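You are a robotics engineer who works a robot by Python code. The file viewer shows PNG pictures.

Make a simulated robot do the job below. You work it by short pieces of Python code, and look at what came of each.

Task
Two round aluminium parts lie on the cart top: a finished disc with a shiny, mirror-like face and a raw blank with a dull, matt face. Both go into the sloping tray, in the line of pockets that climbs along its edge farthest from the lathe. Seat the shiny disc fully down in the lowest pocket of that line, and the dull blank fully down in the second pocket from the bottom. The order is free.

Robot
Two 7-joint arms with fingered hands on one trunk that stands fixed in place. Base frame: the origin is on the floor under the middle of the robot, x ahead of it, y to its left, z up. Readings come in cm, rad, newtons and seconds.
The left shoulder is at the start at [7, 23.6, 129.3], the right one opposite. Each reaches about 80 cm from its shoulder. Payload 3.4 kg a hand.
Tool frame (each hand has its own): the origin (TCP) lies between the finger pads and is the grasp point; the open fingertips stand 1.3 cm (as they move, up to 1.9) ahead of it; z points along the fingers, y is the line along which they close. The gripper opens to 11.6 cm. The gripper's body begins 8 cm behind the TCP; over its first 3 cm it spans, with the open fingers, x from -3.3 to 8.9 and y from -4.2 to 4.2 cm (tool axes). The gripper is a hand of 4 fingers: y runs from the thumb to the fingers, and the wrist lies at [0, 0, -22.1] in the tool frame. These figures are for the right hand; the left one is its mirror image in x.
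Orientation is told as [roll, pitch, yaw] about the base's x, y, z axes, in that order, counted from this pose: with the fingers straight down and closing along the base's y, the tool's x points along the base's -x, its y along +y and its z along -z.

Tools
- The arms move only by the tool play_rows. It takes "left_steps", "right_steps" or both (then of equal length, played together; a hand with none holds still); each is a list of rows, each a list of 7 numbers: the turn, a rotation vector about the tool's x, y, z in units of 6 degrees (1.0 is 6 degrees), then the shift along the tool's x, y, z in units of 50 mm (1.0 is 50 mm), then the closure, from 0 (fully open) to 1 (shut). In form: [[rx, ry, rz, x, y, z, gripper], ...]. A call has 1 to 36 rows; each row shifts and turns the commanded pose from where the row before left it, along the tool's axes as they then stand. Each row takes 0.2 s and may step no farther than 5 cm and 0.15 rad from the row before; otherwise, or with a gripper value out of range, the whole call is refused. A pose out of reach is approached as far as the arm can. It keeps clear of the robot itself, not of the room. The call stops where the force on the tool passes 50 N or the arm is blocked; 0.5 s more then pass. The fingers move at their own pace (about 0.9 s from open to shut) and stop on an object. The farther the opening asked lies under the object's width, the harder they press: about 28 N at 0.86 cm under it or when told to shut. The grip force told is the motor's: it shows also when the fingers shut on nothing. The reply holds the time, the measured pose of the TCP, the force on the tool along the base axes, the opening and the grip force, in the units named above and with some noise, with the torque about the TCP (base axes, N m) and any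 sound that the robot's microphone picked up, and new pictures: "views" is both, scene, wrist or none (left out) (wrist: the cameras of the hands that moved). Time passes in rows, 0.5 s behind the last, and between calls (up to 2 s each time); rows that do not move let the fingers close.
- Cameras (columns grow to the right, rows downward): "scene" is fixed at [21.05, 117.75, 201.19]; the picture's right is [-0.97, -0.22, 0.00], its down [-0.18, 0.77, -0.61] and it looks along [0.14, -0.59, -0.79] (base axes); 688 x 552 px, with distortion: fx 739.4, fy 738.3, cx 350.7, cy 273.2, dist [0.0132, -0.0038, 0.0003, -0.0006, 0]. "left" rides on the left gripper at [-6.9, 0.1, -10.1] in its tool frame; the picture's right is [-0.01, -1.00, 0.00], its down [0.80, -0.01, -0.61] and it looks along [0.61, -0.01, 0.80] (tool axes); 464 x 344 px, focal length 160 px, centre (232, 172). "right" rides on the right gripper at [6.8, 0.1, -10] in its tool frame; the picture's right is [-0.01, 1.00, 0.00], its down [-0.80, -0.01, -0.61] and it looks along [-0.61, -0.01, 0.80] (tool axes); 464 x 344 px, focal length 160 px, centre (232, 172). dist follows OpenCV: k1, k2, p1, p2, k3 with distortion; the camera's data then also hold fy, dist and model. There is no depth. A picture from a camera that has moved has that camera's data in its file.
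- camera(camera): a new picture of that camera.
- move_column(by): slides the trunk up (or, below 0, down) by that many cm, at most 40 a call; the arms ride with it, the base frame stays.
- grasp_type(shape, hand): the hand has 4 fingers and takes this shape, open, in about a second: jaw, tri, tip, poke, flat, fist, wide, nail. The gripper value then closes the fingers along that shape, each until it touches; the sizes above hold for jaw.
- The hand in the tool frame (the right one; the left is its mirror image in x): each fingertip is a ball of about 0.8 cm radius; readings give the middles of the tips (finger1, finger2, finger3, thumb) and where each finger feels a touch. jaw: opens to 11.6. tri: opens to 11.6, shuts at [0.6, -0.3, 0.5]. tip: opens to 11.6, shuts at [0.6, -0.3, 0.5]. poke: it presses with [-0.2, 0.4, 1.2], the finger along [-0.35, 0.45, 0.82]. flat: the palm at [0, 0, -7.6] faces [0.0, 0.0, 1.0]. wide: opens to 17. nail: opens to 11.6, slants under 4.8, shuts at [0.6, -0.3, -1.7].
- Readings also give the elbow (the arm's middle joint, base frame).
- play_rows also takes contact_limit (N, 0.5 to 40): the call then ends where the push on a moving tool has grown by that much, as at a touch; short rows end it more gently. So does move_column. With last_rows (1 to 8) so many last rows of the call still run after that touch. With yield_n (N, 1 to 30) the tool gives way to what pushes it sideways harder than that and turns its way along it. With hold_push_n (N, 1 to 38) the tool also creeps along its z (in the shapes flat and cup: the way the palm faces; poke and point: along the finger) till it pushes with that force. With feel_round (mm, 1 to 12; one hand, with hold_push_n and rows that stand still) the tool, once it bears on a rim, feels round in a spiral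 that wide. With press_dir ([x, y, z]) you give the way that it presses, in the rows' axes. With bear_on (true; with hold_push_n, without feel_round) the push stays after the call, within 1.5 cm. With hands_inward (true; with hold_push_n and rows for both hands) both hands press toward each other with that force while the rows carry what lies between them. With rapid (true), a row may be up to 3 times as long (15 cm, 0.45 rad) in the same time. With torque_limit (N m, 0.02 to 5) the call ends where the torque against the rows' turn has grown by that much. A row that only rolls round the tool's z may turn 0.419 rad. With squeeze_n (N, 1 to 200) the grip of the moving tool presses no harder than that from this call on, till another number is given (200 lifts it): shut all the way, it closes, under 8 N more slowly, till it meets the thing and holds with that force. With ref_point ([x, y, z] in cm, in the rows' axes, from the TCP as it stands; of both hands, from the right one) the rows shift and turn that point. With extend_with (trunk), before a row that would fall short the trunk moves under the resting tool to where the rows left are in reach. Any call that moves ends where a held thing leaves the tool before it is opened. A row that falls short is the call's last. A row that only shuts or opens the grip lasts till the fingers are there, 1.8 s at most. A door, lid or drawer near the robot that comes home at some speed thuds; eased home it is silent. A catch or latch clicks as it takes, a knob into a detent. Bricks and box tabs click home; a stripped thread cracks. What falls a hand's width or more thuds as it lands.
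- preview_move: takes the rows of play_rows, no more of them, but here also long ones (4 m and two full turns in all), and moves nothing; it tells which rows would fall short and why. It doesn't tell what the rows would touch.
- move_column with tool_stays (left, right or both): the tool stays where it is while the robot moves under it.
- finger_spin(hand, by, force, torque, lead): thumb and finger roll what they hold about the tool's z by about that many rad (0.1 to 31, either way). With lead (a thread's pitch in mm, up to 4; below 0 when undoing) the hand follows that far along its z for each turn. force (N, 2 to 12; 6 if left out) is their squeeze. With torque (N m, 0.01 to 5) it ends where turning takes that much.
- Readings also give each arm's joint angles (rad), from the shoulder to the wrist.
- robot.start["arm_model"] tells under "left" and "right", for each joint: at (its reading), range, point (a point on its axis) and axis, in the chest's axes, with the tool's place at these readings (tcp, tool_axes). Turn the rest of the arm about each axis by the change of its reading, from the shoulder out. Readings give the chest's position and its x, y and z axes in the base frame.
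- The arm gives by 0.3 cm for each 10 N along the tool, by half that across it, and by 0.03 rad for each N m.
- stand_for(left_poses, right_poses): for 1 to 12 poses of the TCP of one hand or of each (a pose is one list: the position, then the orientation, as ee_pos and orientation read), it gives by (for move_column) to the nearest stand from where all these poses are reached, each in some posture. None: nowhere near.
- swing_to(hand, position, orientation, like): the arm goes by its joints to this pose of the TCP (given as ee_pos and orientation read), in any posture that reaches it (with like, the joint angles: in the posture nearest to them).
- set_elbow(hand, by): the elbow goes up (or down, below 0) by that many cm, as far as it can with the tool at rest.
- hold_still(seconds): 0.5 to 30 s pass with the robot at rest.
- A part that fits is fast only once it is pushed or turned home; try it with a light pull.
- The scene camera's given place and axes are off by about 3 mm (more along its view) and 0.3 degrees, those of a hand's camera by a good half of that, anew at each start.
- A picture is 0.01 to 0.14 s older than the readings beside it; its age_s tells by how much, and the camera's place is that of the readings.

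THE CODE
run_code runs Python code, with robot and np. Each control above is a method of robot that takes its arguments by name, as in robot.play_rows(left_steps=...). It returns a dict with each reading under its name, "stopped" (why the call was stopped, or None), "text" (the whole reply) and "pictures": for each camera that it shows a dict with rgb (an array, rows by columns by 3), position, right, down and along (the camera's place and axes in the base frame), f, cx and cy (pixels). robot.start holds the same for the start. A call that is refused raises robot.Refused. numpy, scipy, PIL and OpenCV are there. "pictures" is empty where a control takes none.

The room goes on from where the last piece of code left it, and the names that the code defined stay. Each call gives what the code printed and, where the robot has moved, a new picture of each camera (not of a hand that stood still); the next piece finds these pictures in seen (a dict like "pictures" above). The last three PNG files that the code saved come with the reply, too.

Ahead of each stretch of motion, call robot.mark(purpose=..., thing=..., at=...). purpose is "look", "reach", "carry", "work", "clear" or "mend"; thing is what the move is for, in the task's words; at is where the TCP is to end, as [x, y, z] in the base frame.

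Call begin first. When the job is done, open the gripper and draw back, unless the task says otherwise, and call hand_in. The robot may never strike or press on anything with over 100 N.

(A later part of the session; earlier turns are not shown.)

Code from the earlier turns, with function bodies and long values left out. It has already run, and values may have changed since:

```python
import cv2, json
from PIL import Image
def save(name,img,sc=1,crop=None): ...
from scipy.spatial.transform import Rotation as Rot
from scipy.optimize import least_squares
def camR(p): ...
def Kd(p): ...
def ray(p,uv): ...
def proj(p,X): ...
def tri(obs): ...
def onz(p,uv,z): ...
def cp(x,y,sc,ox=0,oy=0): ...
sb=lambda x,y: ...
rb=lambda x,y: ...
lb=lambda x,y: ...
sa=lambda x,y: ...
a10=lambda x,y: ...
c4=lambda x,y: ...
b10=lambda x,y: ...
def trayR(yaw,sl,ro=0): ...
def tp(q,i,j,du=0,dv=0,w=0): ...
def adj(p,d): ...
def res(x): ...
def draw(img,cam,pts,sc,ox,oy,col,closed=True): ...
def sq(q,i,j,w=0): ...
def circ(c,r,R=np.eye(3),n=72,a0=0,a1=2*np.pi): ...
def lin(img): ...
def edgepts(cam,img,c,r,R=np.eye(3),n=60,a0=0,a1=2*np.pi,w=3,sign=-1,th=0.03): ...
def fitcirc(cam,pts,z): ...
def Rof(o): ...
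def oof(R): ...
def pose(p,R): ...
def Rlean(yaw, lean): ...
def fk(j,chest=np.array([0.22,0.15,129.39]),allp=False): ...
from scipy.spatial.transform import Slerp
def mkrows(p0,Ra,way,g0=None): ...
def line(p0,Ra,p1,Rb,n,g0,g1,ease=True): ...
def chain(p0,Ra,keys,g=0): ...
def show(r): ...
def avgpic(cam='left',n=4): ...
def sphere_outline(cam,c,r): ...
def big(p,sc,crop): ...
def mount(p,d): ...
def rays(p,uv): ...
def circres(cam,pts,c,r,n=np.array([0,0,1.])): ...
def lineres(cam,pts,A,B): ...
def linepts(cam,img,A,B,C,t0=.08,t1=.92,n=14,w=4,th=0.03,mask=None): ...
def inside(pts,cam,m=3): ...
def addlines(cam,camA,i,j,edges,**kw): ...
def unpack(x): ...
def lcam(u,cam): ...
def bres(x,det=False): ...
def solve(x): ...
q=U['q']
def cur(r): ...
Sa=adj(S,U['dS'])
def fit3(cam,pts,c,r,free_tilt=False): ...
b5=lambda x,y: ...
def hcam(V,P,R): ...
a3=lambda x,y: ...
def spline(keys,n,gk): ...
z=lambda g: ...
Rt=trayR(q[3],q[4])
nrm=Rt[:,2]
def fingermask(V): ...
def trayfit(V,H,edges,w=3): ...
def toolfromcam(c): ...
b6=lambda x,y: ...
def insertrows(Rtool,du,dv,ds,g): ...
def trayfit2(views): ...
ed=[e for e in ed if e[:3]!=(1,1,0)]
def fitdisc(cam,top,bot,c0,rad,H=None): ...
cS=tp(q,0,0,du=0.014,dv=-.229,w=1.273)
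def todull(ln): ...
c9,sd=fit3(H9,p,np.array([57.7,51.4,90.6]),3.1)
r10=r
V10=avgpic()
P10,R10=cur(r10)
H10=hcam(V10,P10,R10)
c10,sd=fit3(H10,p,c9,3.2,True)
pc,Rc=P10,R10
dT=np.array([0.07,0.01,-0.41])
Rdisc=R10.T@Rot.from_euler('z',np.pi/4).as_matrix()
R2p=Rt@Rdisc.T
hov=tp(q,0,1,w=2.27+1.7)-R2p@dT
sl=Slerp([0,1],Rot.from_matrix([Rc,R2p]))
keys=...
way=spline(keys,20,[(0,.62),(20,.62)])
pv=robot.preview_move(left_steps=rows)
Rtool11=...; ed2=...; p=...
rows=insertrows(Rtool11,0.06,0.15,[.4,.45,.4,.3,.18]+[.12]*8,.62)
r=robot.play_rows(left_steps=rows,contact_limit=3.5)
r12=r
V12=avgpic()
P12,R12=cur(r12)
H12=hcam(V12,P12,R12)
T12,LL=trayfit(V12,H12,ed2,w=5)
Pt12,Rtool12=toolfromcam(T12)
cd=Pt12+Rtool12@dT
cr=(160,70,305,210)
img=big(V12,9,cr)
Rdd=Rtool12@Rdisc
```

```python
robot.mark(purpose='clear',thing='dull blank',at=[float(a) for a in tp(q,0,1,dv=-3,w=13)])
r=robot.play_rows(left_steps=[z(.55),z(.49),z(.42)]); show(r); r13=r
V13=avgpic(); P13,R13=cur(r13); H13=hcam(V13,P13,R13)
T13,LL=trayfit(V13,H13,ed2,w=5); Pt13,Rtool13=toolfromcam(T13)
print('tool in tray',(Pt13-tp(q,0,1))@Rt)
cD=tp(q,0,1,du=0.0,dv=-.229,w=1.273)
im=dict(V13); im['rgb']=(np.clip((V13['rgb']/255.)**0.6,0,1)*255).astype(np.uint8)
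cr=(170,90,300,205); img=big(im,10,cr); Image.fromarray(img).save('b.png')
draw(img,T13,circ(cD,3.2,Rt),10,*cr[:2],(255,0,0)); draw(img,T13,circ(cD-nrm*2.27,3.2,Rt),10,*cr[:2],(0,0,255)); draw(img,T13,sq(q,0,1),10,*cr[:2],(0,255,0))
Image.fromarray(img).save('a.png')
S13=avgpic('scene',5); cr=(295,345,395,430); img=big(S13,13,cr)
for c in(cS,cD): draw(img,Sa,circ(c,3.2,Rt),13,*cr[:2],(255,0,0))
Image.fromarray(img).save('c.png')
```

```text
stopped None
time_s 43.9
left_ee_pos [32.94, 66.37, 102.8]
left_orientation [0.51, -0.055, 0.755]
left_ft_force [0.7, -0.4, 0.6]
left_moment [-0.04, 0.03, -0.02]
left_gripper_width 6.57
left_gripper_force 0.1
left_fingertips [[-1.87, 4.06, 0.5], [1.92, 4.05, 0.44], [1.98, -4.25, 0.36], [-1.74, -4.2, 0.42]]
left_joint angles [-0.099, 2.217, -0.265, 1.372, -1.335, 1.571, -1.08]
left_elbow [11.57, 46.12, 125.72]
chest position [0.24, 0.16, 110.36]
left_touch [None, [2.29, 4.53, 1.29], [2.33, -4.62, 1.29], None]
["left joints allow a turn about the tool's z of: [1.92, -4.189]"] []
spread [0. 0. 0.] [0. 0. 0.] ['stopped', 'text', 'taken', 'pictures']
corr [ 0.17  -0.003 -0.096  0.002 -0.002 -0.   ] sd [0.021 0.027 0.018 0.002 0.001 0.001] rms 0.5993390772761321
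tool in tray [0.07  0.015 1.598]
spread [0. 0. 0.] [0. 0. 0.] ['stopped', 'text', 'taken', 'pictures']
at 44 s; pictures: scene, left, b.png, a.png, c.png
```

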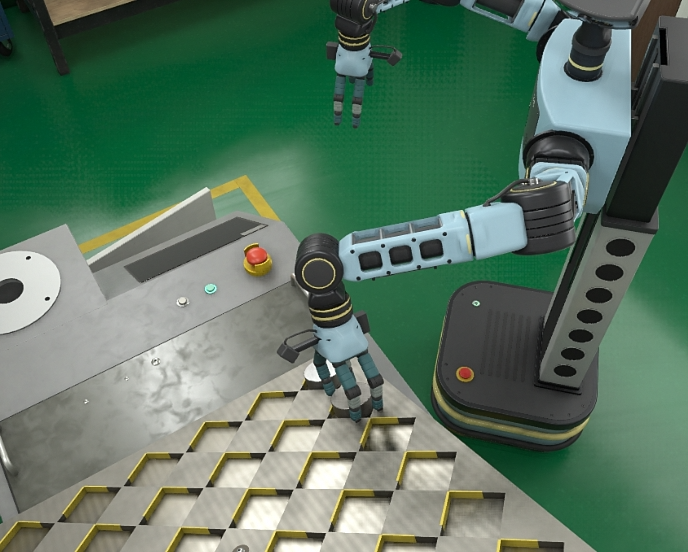

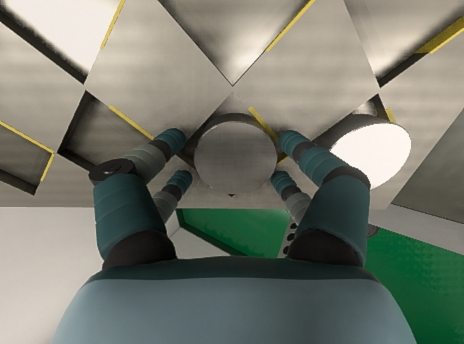

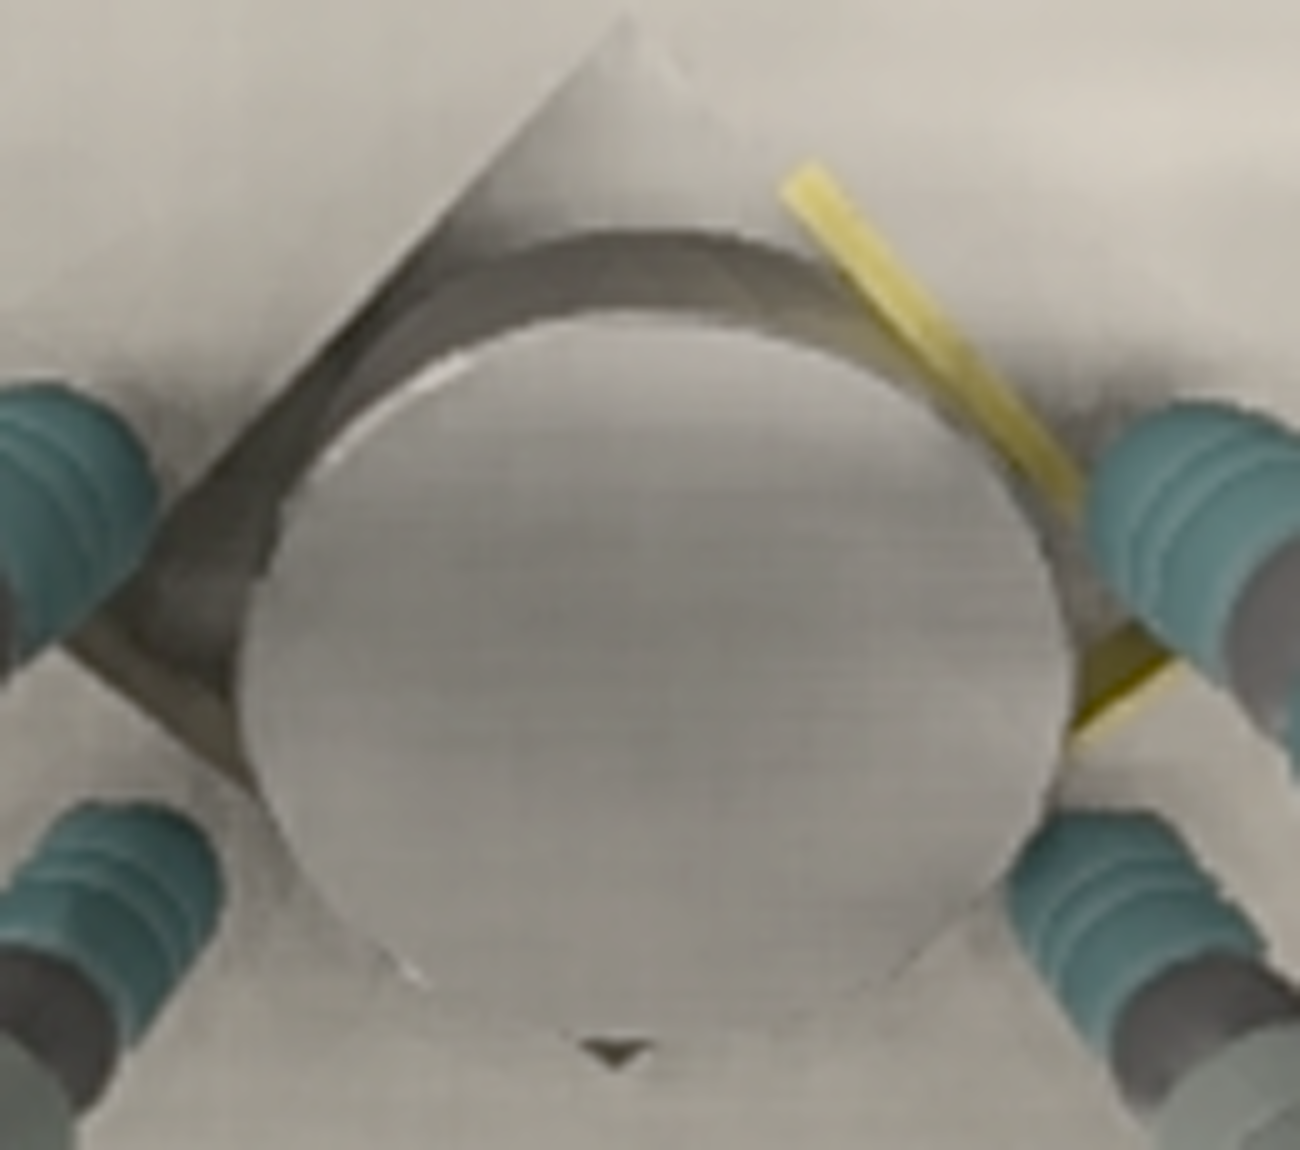

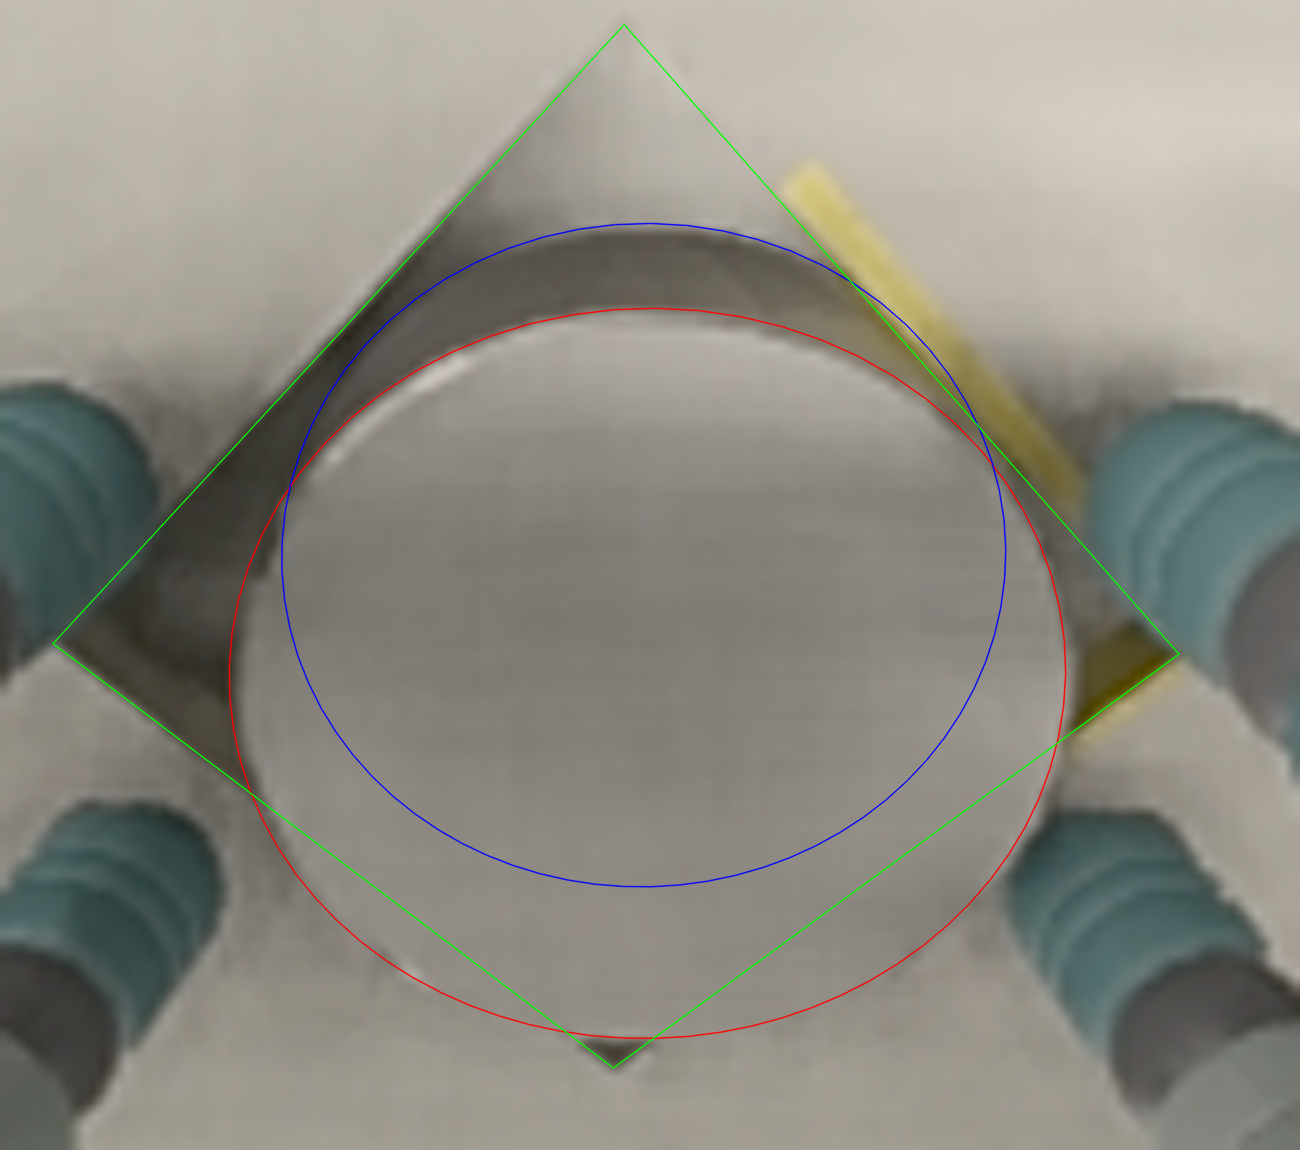

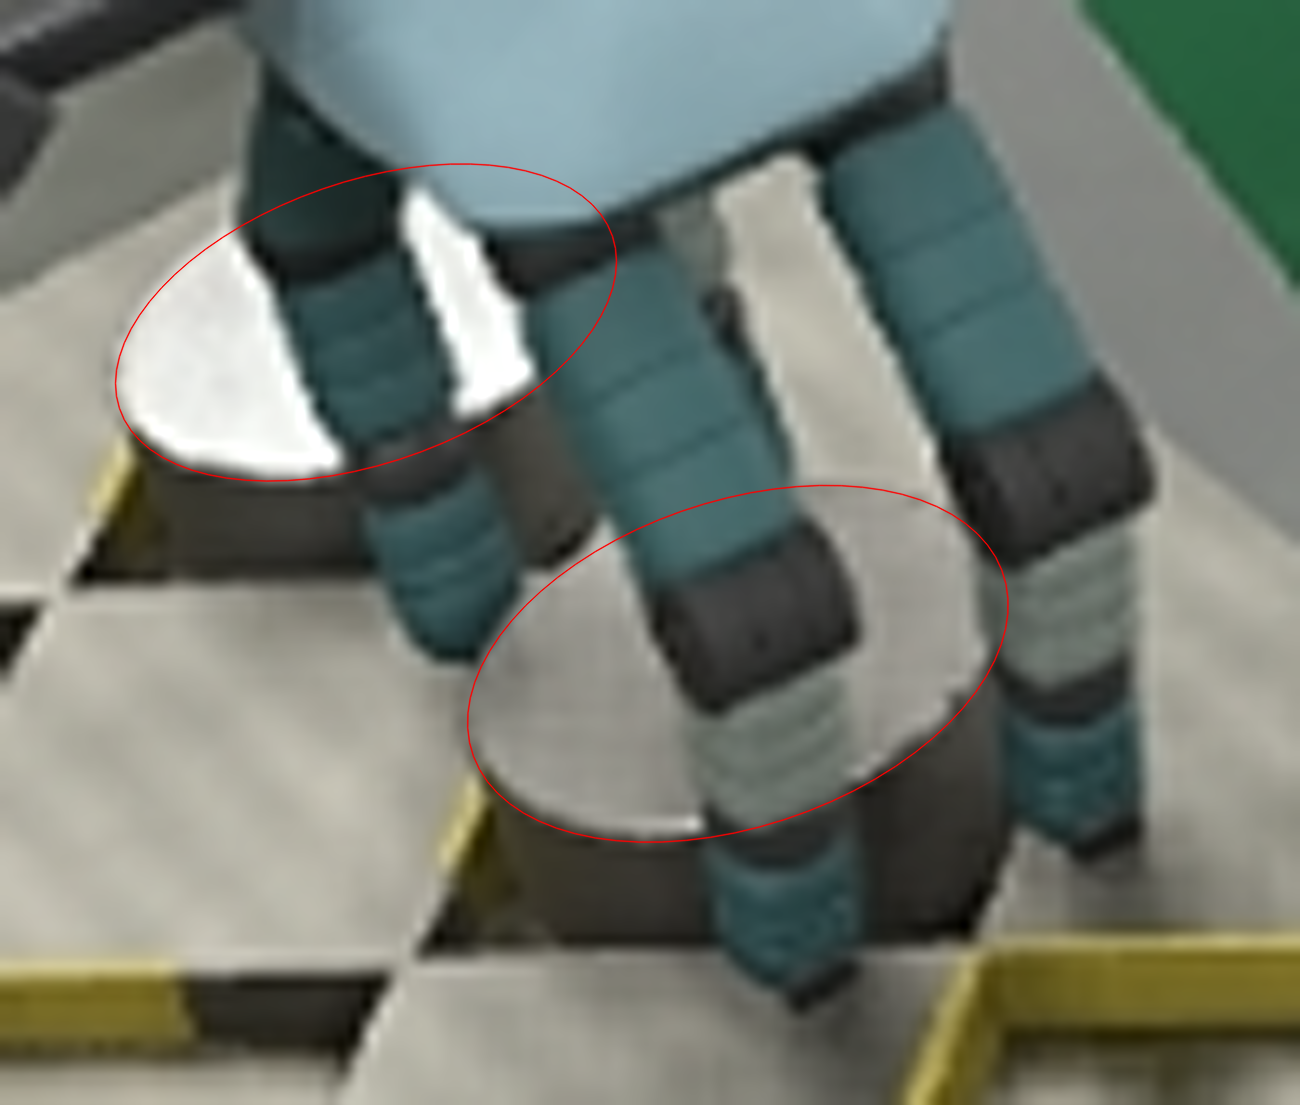

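```python
b10_=lambda x,y:cp(x,y,10,170,90)
top=np.array([b10_(*p) for p in[(650,310),(540,324),(440,362),(330,450),(257,582),(238,690),(258,800),(325,905),(412,982),(615,1042),(895,978),(985,900),(1050,810),(1073,690),(1045,550),(960,428),(860,356),(760,320)]])
bot=np.array([b10_(*p) for p in[(650,228),(560,237),(480,266),(740,236),(810,258),(400,318)]])
for rad in (3.17,3.2): print(rad,fitdisc(T13,top,bot,cD,rad), fitdisc(T13,top,bot,cD,rad,2.27))
# shiny seen from here
m=fingermask(V13); p=edgepts(T13,V13['rgb'],cS+nrm*.1,3.1,Rt,n=120,w=3,th=.03); p=np.array([a for a in p if a[0]>372 or a[1]<146])
o=least_squares(lambda x:circres(T13,p,x[:3],x[3],nrm/np.linalg.norm(nrm)) if False else np.r_[circres(T13,p,tp(q,0,0,du=x[0],dv=x[1],w=x[2]),x[3],(Rt@[x[4],x[5],1])/np.linalg.norm([x[4],x[5],1])),(x[3]-3.13)/.02],[0,-.23,1.35,3.1,0,0],loss='soft_l1',f_scale=.4)
print('shiny',len(p),o.x,np.degrees(o.x[4:]),o.fun.std())
```

```text
3.17 (array([0.032, 9.538, 1.391]), array([1.036, 0.39 ]), np.float64(2.4320118787941425), np.float64(0.20889193590293115)) (array([0.047, 9.539, 1.419]), array([0.41 , 0.416]), np.float64(2.2705020221462378), np.float64(0.22641543520236584))
3.2 (array([-0.027,  9.535,  1.291]), array([1.036, 0.39 ]), np.float64(2.4550278636183775), np.float64(0.2088919359348845)) (array([-0.009,  9.536,  1.324]), array([0.325, 0.419]), np.float64(2.2705771610311496), np.float64(0.23145098752587207))
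shiny 68 [ 0.201  0.268  1.836  3.13  -0.029  0.01 ] [-1.65   0.561] 0.2790018971747869
at 44 s; pictures: none, as the robot has not moved
```

```python
pc,Rc=P13,R13
end=tp(q,0,1,du=-1,dv=-5,w=15)
keys=[(0,pc,Rc),(1,pc+nrm*0.7,Rc),(3.5,pc+nrm*4.2,Rc),(9,end,Rc)]
way=spline(keys,9,[(0,.42),(3,.42),(8,0),(9,0)])
rows=mkrows(pc,Rc,way); pv=robot.preview_move(left_steps=rows); print(pv['text'])
robot.mark(purpose='clear',thing='dull blank',at=[float(a) for a in end])
if 'every row' in pv['text']:
    r=robot.play_rows(left_steps=rows); show(r); r14=r
    V14=avgpic(); P14,R14=cur(r14); H14=hcam(V14,P14,R14)
    S14=avgpic('scene',6); cr=(295,345,395,430); img=big(S14,13,cr)
    for c in(cS,cD): draw(img,Sa,circ(c+nrm*.1,3.12,Rt),13,*cr[:2],(255,0,0))
    Image.fromarray(img).save('c.png')
    cr=(130,40,330,170); img=big(V14,7,cr); Image.fromarray(img).save('b.png')
    for c in(cS,cD): draw(img,H14,circ(c,3.2,Rt),7,*cr[:2],(255,0,0))
    for j in(0,1,2): draw(img,H14,sq(q,0,j),7,*cr[:2],(0,255,0))
    Image.fromarray(img).save('a.png')
```

```text
every row is in reach
left fingertips at the last pose, as now bent (base frame): [[38.8, 61.8, 113.6], [36.0, 59.2, 113.5], [41.2, 54.0, 109.5], [43.9, 56.6, 109.7]]
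stopped None
time_s 46.3
left_ee_pos [40.16, 57.76, 112.04]
left_orientation [0.511, -0.054, 0.755]
left_ft_force [-0.5, 0.7, 0.0]
left_moment [-0.02, -0.01, 0.01]
left_gripper_width 11.53
left_gripper_force 0.1
left_fingertips [[-1.96, 6.61, 0.45], [1.83, 6.6, 0.43], [1.99, -6.62, 0.44], [-1.8, -6.65, 0.35]]
left_joint angles [-0.358, 2.457, 0.056, 1.159, -1.129, 1.778, -1.068]
left_elbow [17.03, 40.92, 129.08]
chest position [0.28, 0.16, 110.36]
["left joints allow a turn about the tool's z of: [1.92, -4.014]"] []
spread [0. 0. 0.] [0. 0. 0.] ['stopped', 'text', 'taken', 'pictures']
spread [0. 0. 0.] [0. 0. 0.] ['stopped', 'text', 'taken', 'pictures']
at 46 s; pictures: scene, left, c.png, b.png, a.png
```

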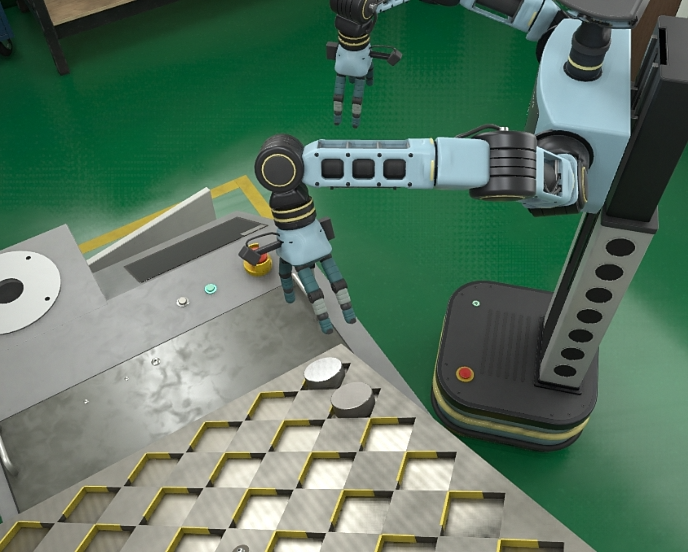

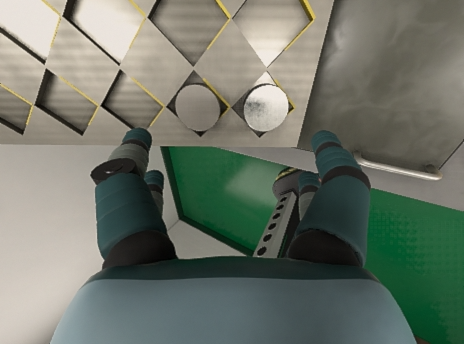

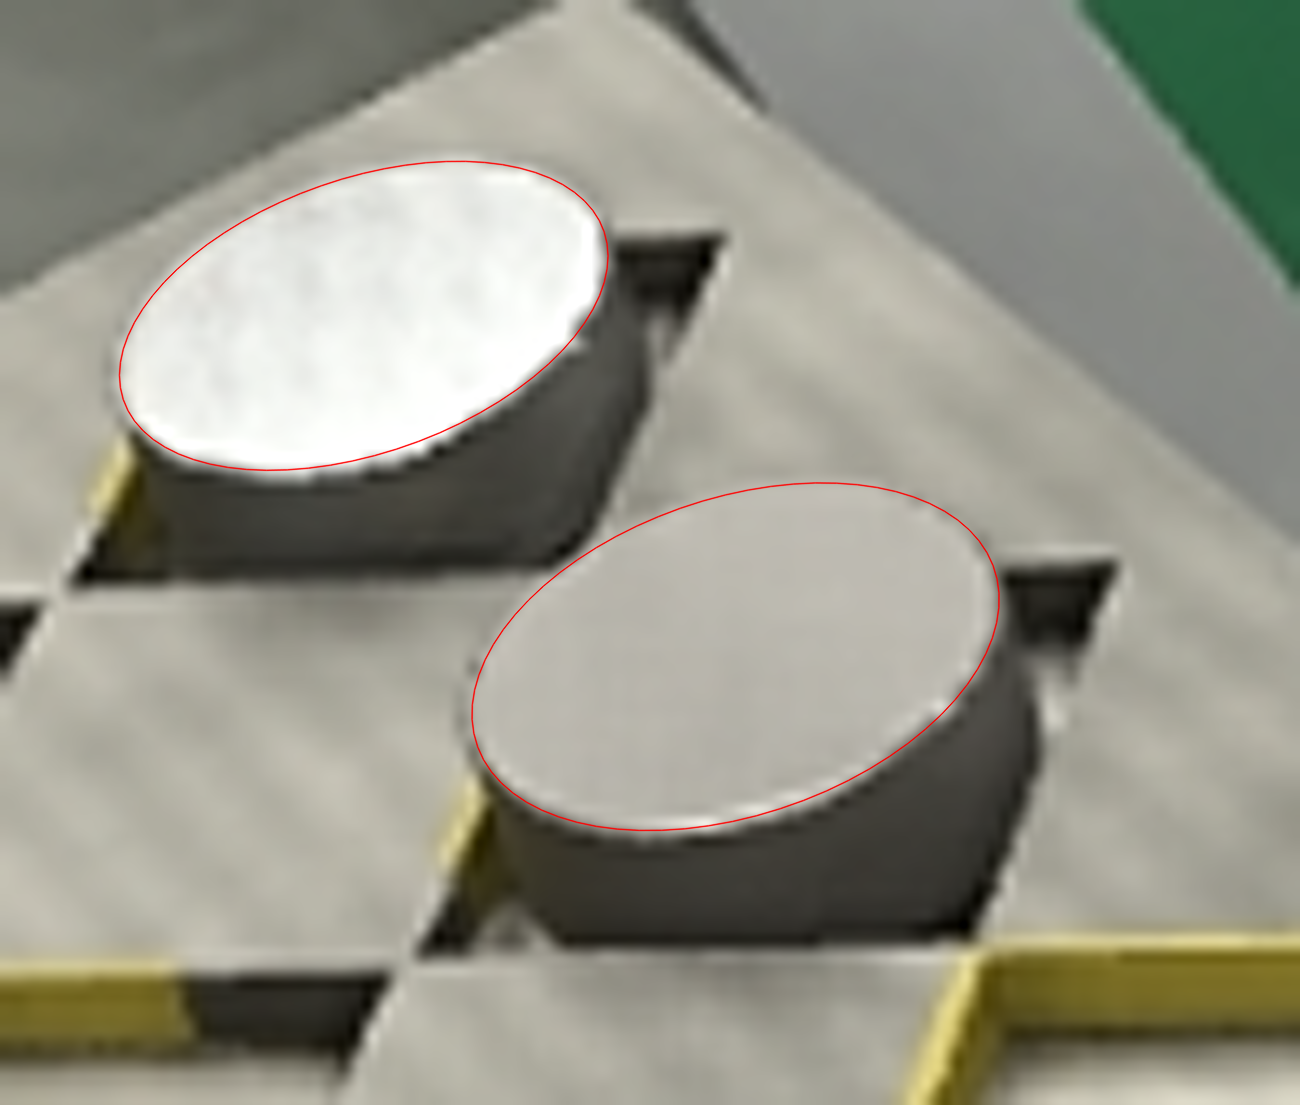

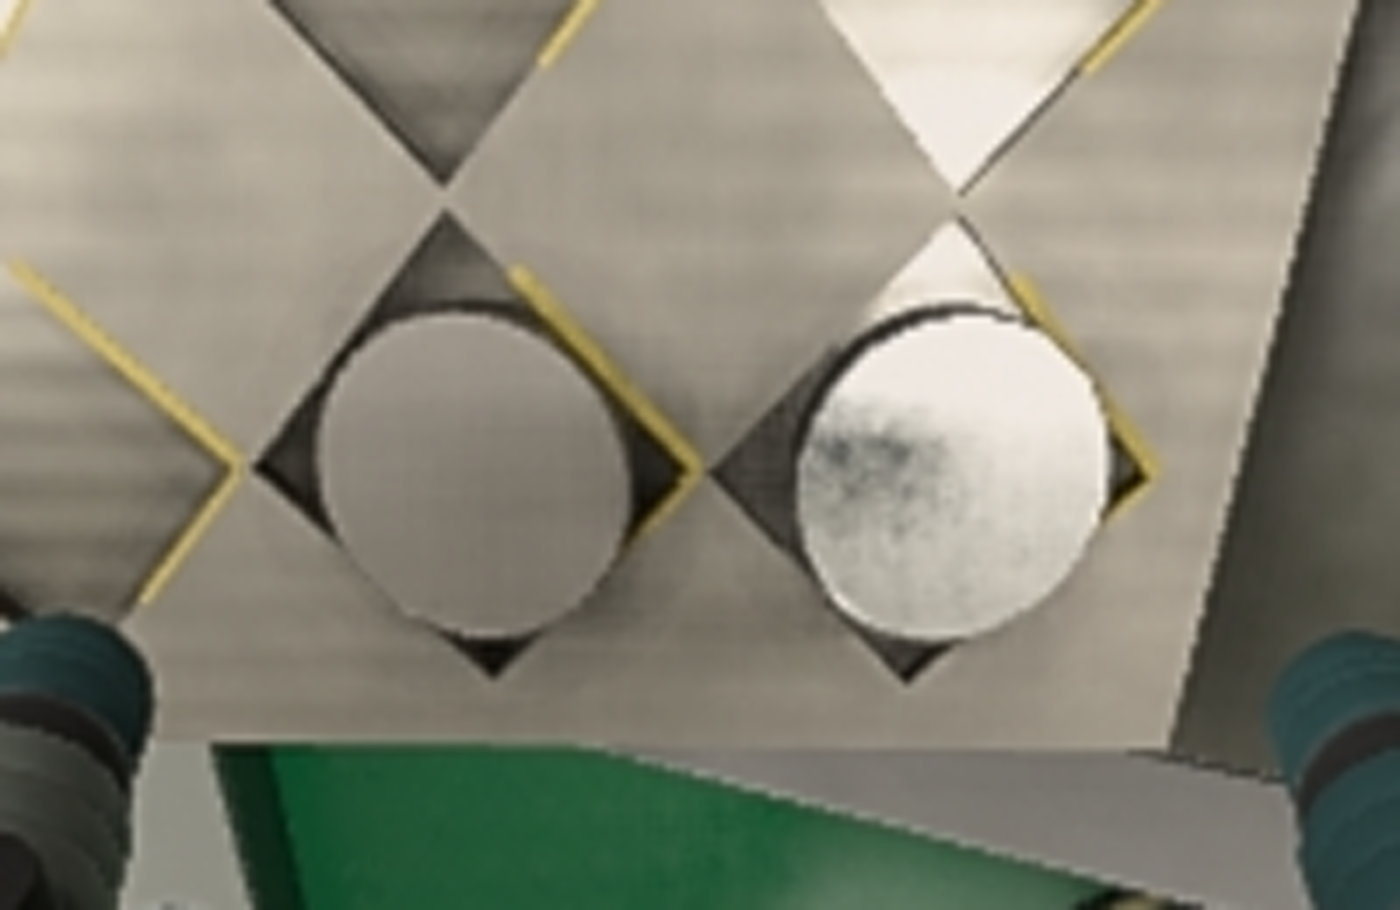

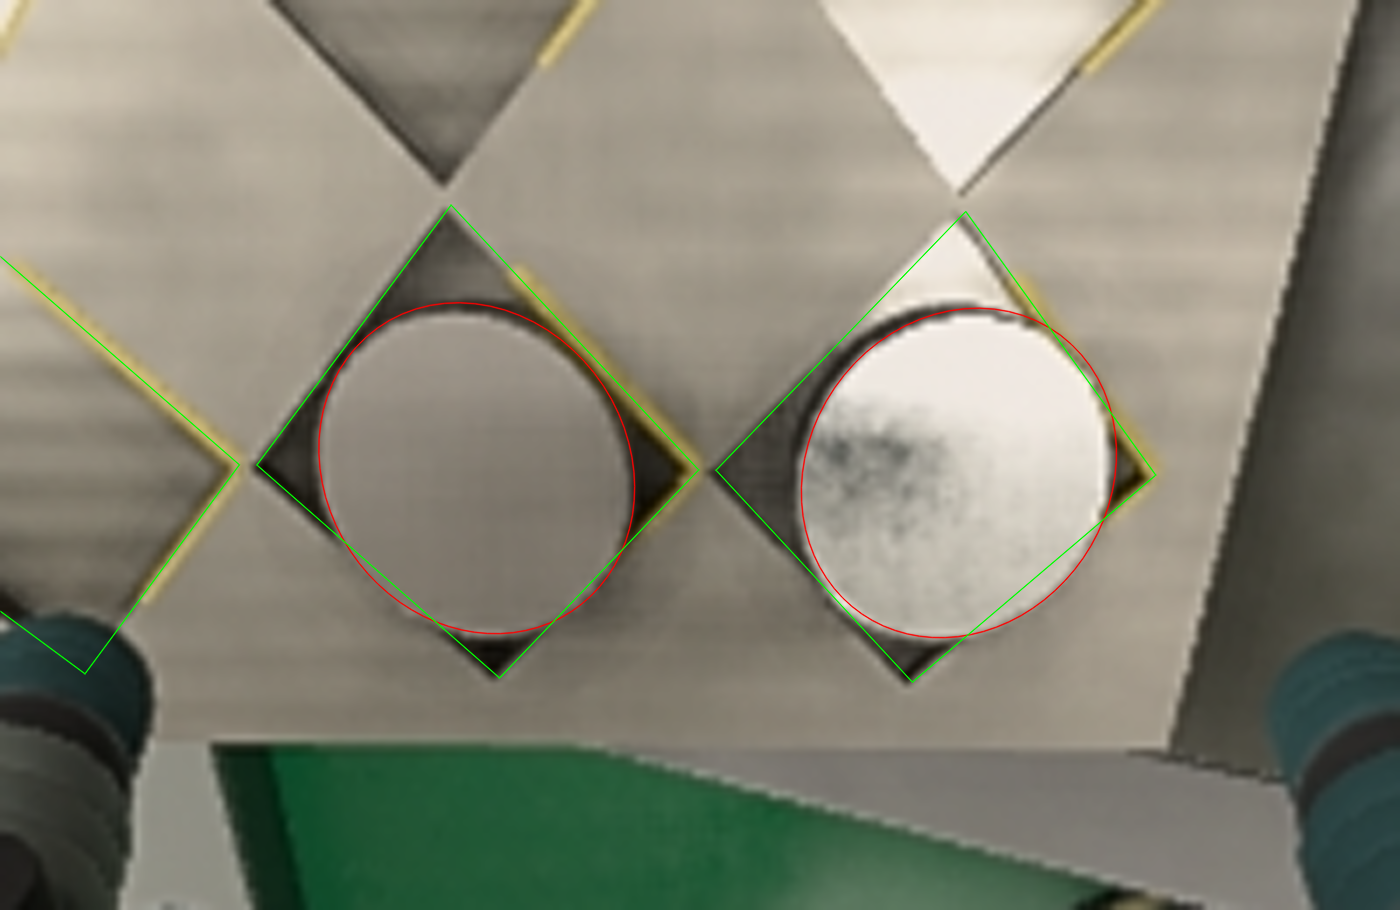

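Request:
hand_in()

```text
Handed in.
```

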